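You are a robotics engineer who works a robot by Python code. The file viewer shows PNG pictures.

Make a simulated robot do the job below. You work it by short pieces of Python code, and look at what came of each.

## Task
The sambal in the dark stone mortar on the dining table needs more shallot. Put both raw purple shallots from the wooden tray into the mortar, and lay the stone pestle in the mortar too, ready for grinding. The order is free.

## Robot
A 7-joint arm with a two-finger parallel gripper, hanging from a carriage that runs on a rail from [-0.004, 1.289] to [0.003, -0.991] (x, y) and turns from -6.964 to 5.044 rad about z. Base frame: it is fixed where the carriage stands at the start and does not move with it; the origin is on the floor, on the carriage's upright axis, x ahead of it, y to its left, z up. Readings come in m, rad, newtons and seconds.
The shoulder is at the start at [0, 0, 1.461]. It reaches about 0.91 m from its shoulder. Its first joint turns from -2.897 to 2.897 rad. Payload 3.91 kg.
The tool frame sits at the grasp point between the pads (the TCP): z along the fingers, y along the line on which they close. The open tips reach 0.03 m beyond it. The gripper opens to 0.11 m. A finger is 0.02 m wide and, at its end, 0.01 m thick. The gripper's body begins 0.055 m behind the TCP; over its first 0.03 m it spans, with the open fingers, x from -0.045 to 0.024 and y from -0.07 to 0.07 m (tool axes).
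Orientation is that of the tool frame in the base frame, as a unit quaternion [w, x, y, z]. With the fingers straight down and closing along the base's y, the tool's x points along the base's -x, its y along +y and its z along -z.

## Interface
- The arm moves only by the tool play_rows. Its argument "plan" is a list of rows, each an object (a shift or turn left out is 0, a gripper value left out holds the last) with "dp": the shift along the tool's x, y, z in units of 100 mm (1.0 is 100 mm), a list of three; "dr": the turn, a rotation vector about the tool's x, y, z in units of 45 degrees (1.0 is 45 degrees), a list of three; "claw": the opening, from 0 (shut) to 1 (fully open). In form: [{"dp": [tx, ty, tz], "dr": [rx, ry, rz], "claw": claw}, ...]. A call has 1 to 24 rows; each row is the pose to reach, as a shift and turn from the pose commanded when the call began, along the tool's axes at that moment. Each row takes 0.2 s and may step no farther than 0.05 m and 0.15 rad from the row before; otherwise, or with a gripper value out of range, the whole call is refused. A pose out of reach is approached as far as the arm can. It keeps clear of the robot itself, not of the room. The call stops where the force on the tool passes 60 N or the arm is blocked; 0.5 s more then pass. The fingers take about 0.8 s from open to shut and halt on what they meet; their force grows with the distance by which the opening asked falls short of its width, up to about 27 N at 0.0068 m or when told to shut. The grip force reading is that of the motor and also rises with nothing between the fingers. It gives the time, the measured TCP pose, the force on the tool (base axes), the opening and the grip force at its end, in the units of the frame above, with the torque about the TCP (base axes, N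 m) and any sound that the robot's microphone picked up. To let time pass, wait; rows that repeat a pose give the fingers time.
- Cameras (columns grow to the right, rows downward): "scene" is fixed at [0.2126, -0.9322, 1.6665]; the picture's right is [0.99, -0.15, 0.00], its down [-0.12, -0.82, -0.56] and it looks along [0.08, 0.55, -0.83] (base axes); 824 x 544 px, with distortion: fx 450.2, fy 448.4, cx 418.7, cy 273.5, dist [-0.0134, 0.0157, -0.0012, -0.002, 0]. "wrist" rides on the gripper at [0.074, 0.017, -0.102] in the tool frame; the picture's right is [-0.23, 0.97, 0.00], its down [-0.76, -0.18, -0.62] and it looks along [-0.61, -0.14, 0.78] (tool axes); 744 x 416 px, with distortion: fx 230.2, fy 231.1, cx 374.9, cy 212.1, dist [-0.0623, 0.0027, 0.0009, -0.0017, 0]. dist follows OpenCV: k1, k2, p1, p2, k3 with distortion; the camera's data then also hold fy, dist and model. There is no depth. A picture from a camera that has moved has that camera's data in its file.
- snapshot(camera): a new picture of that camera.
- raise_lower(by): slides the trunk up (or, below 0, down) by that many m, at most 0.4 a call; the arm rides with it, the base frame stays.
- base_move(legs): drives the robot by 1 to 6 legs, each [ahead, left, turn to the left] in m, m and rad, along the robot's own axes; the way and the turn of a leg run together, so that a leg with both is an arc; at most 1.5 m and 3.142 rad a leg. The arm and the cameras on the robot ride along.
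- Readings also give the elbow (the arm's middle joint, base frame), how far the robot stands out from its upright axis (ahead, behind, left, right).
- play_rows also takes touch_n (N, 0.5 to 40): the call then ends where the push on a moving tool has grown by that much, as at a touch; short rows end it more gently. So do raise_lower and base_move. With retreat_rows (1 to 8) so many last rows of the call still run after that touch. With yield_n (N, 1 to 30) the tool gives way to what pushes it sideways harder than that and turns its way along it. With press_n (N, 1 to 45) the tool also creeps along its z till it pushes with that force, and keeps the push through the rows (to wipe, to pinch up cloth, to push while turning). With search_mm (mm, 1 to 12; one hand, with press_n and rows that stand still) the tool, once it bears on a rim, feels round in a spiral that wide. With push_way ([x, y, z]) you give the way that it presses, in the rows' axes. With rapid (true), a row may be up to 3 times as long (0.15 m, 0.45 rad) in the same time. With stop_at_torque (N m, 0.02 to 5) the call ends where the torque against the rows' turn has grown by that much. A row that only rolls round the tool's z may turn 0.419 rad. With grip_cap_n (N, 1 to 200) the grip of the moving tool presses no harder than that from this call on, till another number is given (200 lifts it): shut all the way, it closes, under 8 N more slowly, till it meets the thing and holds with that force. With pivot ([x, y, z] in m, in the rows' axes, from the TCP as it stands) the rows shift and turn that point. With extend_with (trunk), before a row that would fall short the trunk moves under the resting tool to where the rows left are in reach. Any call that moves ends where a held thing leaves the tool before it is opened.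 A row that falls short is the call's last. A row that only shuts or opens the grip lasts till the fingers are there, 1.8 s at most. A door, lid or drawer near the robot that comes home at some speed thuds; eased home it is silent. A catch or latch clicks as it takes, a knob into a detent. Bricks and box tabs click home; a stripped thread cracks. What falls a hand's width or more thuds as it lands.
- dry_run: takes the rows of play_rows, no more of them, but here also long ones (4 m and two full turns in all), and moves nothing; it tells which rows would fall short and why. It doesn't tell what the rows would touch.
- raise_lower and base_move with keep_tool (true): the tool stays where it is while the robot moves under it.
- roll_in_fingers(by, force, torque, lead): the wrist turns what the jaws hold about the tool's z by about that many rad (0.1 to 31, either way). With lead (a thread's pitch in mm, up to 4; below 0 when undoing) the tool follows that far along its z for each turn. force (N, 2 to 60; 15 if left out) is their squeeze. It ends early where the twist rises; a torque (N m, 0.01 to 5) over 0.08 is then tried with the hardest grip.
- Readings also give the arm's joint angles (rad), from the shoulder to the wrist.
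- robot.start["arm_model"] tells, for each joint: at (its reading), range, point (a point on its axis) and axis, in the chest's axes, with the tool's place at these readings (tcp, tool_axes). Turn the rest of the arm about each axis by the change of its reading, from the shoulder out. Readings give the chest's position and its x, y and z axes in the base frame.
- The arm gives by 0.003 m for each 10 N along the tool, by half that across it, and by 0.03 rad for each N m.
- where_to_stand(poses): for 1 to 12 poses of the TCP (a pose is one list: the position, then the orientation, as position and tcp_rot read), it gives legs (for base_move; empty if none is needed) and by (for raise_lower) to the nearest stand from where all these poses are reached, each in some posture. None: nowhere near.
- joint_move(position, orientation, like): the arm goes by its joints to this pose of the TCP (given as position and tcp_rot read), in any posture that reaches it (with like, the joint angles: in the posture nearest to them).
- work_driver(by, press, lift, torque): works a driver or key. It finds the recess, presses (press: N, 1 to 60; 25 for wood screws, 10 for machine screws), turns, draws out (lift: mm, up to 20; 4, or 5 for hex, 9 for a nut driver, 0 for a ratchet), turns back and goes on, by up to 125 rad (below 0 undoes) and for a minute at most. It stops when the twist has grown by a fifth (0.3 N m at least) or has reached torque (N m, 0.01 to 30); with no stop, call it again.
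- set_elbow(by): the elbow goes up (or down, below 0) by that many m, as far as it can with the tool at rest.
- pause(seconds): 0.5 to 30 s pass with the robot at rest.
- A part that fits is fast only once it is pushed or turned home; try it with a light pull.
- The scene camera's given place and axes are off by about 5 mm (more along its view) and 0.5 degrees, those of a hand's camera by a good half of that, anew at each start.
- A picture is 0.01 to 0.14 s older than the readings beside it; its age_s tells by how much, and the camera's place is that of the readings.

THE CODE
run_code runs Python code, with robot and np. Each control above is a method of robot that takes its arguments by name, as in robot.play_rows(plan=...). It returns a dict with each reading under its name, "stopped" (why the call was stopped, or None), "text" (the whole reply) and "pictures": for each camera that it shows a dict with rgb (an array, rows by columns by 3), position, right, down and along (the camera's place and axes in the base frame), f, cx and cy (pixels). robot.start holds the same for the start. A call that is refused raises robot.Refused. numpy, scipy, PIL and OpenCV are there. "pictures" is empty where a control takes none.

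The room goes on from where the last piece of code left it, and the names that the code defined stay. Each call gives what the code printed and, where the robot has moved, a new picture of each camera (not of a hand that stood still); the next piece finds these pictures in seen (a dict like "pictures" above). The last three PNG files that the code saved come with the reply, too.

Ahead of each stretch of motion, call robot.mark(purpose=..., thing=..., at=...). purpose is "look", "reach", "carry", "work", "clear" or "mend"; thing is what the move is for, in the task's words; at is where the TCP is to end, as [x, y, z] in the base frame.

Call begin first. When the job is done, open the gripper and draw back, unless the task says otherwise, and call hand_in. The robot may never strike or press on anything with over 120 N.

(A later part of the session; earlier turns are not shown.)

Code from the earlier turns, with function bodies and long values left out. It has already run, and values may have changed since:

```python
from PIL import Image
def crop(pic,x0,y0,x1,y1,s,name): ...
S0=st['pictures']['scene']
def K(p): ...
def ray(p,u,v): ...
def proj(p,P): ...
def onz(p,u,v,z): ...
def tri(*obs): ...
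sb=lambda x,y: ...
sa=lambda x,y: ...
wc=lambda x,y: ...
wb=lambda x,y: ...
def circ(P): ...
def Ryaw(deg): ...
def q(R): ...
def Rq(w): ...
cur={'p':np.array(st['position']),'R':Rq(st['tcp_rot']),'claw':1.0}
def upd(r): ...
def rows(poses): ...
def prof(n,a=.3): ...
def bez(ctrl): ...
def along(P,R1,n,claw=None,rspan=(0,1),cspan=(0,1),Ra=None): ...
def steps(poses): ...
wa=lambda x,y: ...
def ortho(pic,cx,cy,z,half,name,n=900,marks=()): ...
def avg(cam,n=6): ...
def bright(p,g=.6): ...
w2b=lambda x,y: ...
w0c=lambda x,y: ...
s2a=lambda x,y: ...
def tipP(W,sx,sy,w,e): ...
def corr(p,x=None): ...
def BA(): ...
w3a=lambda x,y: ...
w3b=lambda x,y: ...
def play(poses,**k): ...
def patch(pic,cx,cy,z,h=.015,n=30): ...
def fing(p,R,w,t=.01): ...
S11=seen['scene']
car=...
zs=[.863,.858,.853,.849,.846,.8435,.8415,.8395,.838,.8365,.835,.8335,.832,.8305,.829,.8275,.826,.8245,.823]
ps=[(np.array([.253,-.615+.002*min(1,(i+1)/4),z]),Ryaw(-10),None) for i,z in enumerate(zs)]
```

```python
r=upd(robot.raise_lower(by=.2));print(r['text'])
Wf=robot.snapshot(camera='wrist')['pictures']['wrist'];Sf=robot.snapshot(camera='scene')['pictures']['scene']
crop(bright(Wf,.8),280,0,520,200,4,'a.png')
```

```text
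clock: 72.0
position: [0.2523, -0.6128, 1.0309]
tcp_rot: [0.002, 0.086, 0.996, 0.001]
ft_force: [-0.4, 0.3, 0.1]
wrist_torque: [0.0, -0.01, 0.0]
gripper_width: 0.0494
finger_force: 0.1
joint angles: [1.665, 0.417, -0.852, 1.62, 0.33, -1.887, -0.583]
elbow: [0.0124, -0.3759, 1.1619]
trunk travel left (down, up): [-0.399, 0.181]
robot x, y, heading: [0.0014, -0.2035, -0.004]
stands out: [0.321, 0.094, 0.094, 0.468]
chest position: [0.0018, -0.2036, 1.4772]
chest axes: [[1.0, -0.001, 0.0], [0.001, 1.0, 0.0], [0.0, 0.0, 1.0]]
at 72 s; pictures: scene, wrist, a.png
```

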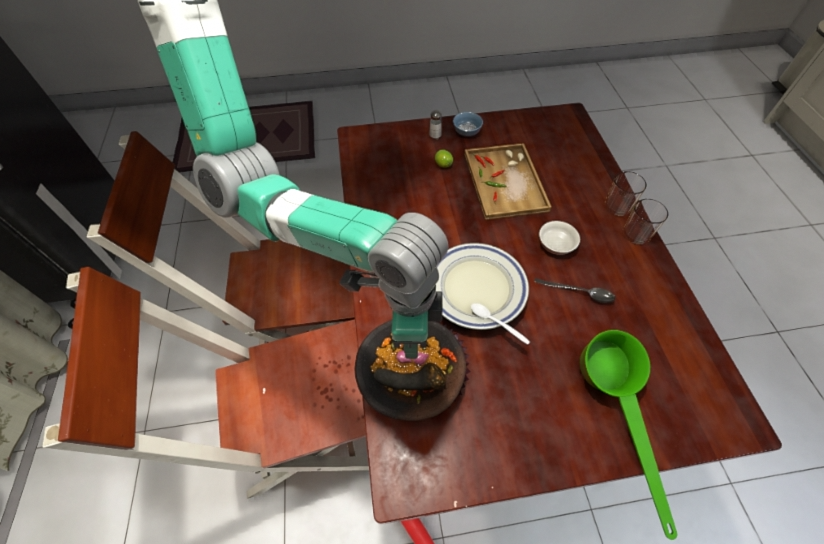

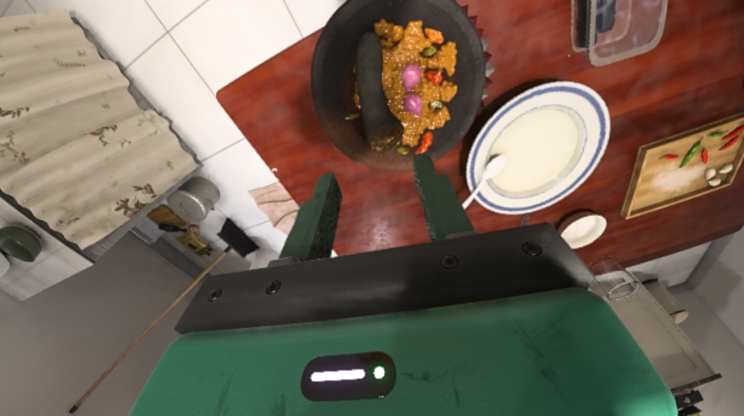

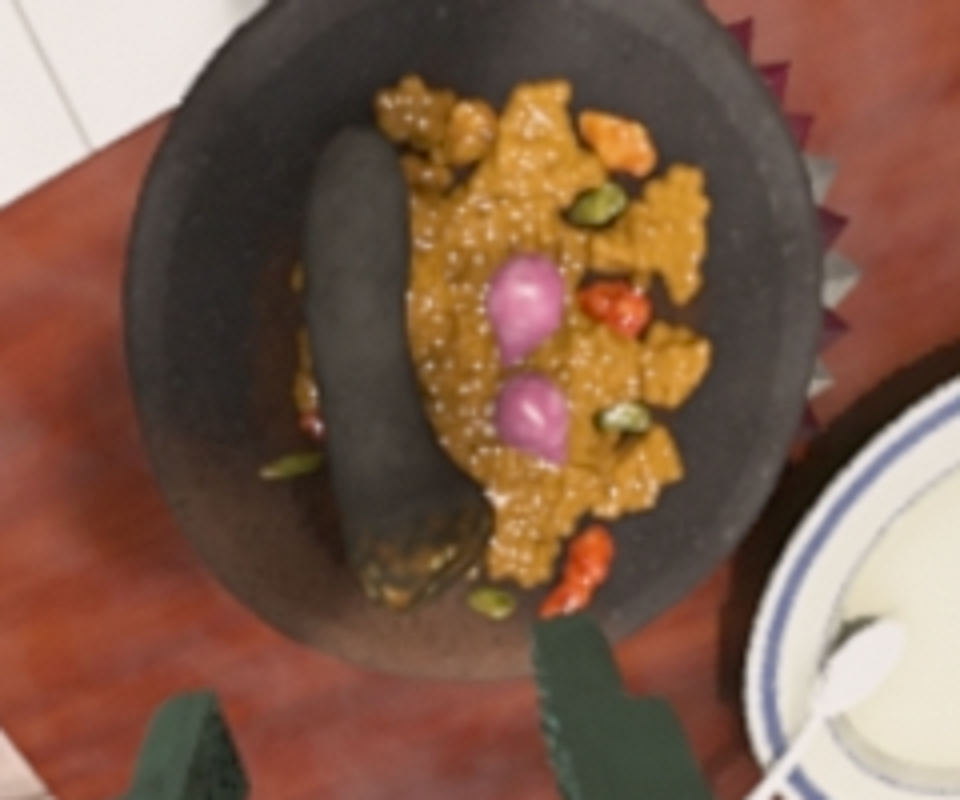

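```python
Wg=robot.snapshot(camera='wrist')['pictures']['wrist'];Sg=robot.snapshot(camera='scene')['pictures']['scene']
d=lambda a,b:np.clip(np.abs(a['rgb'].astype(int)-b['rgb'])*3,0,255).astype(np.uint8)
Image.fromarray(d(S0,Sg)).resize((1236,816)).save('a.png');Image.fromarray(d(Wf,Wg)).save('b.png')
```

```text
at 76 s; pictures: a.png, b.png
```

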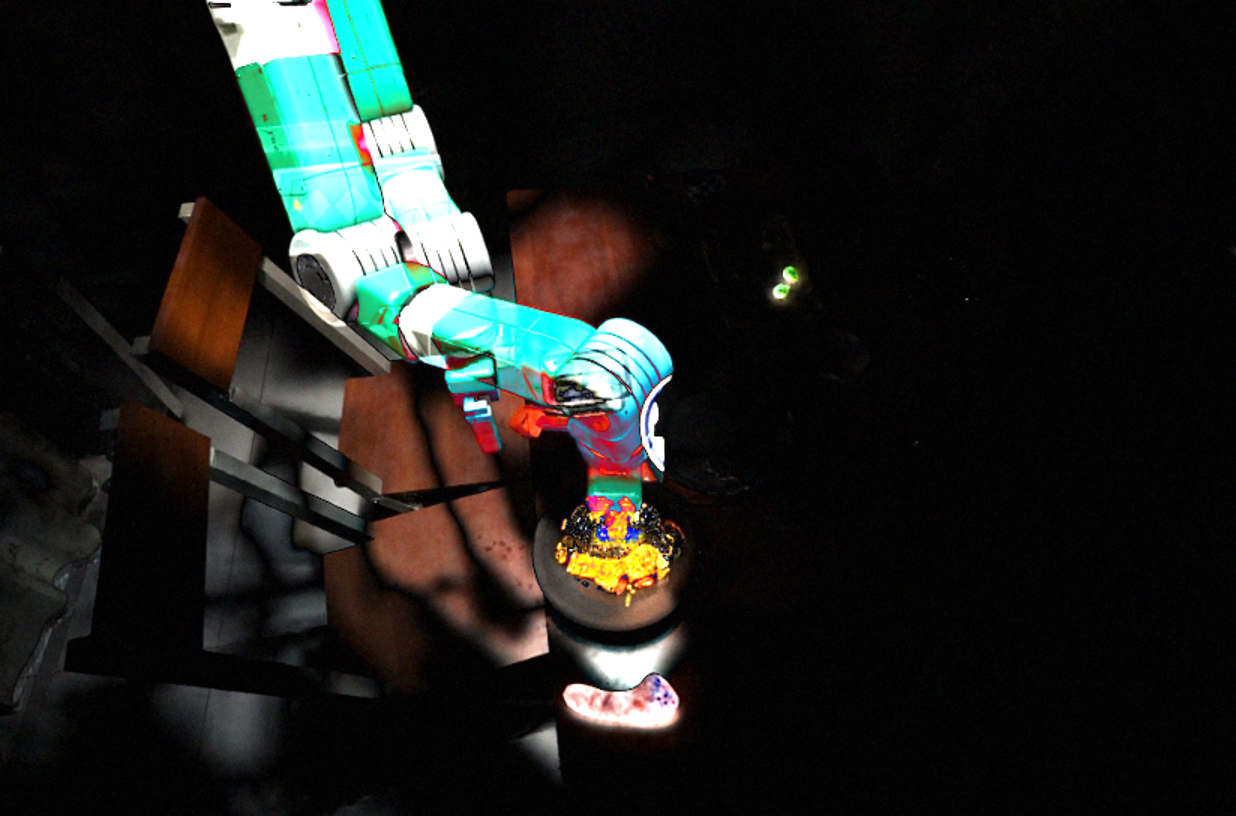

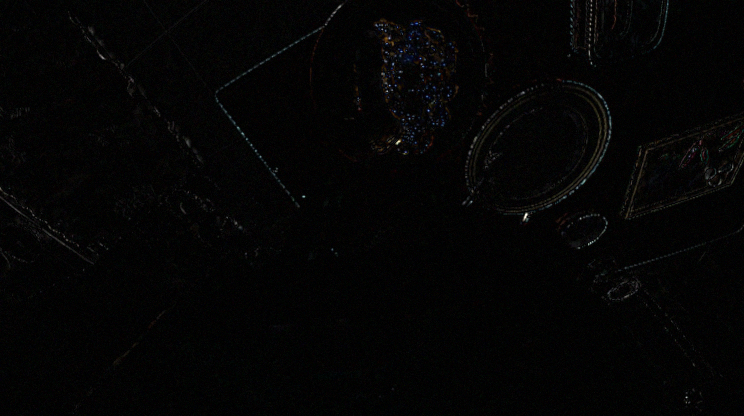

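Request:
hand_in()

```text
Handed in.
```

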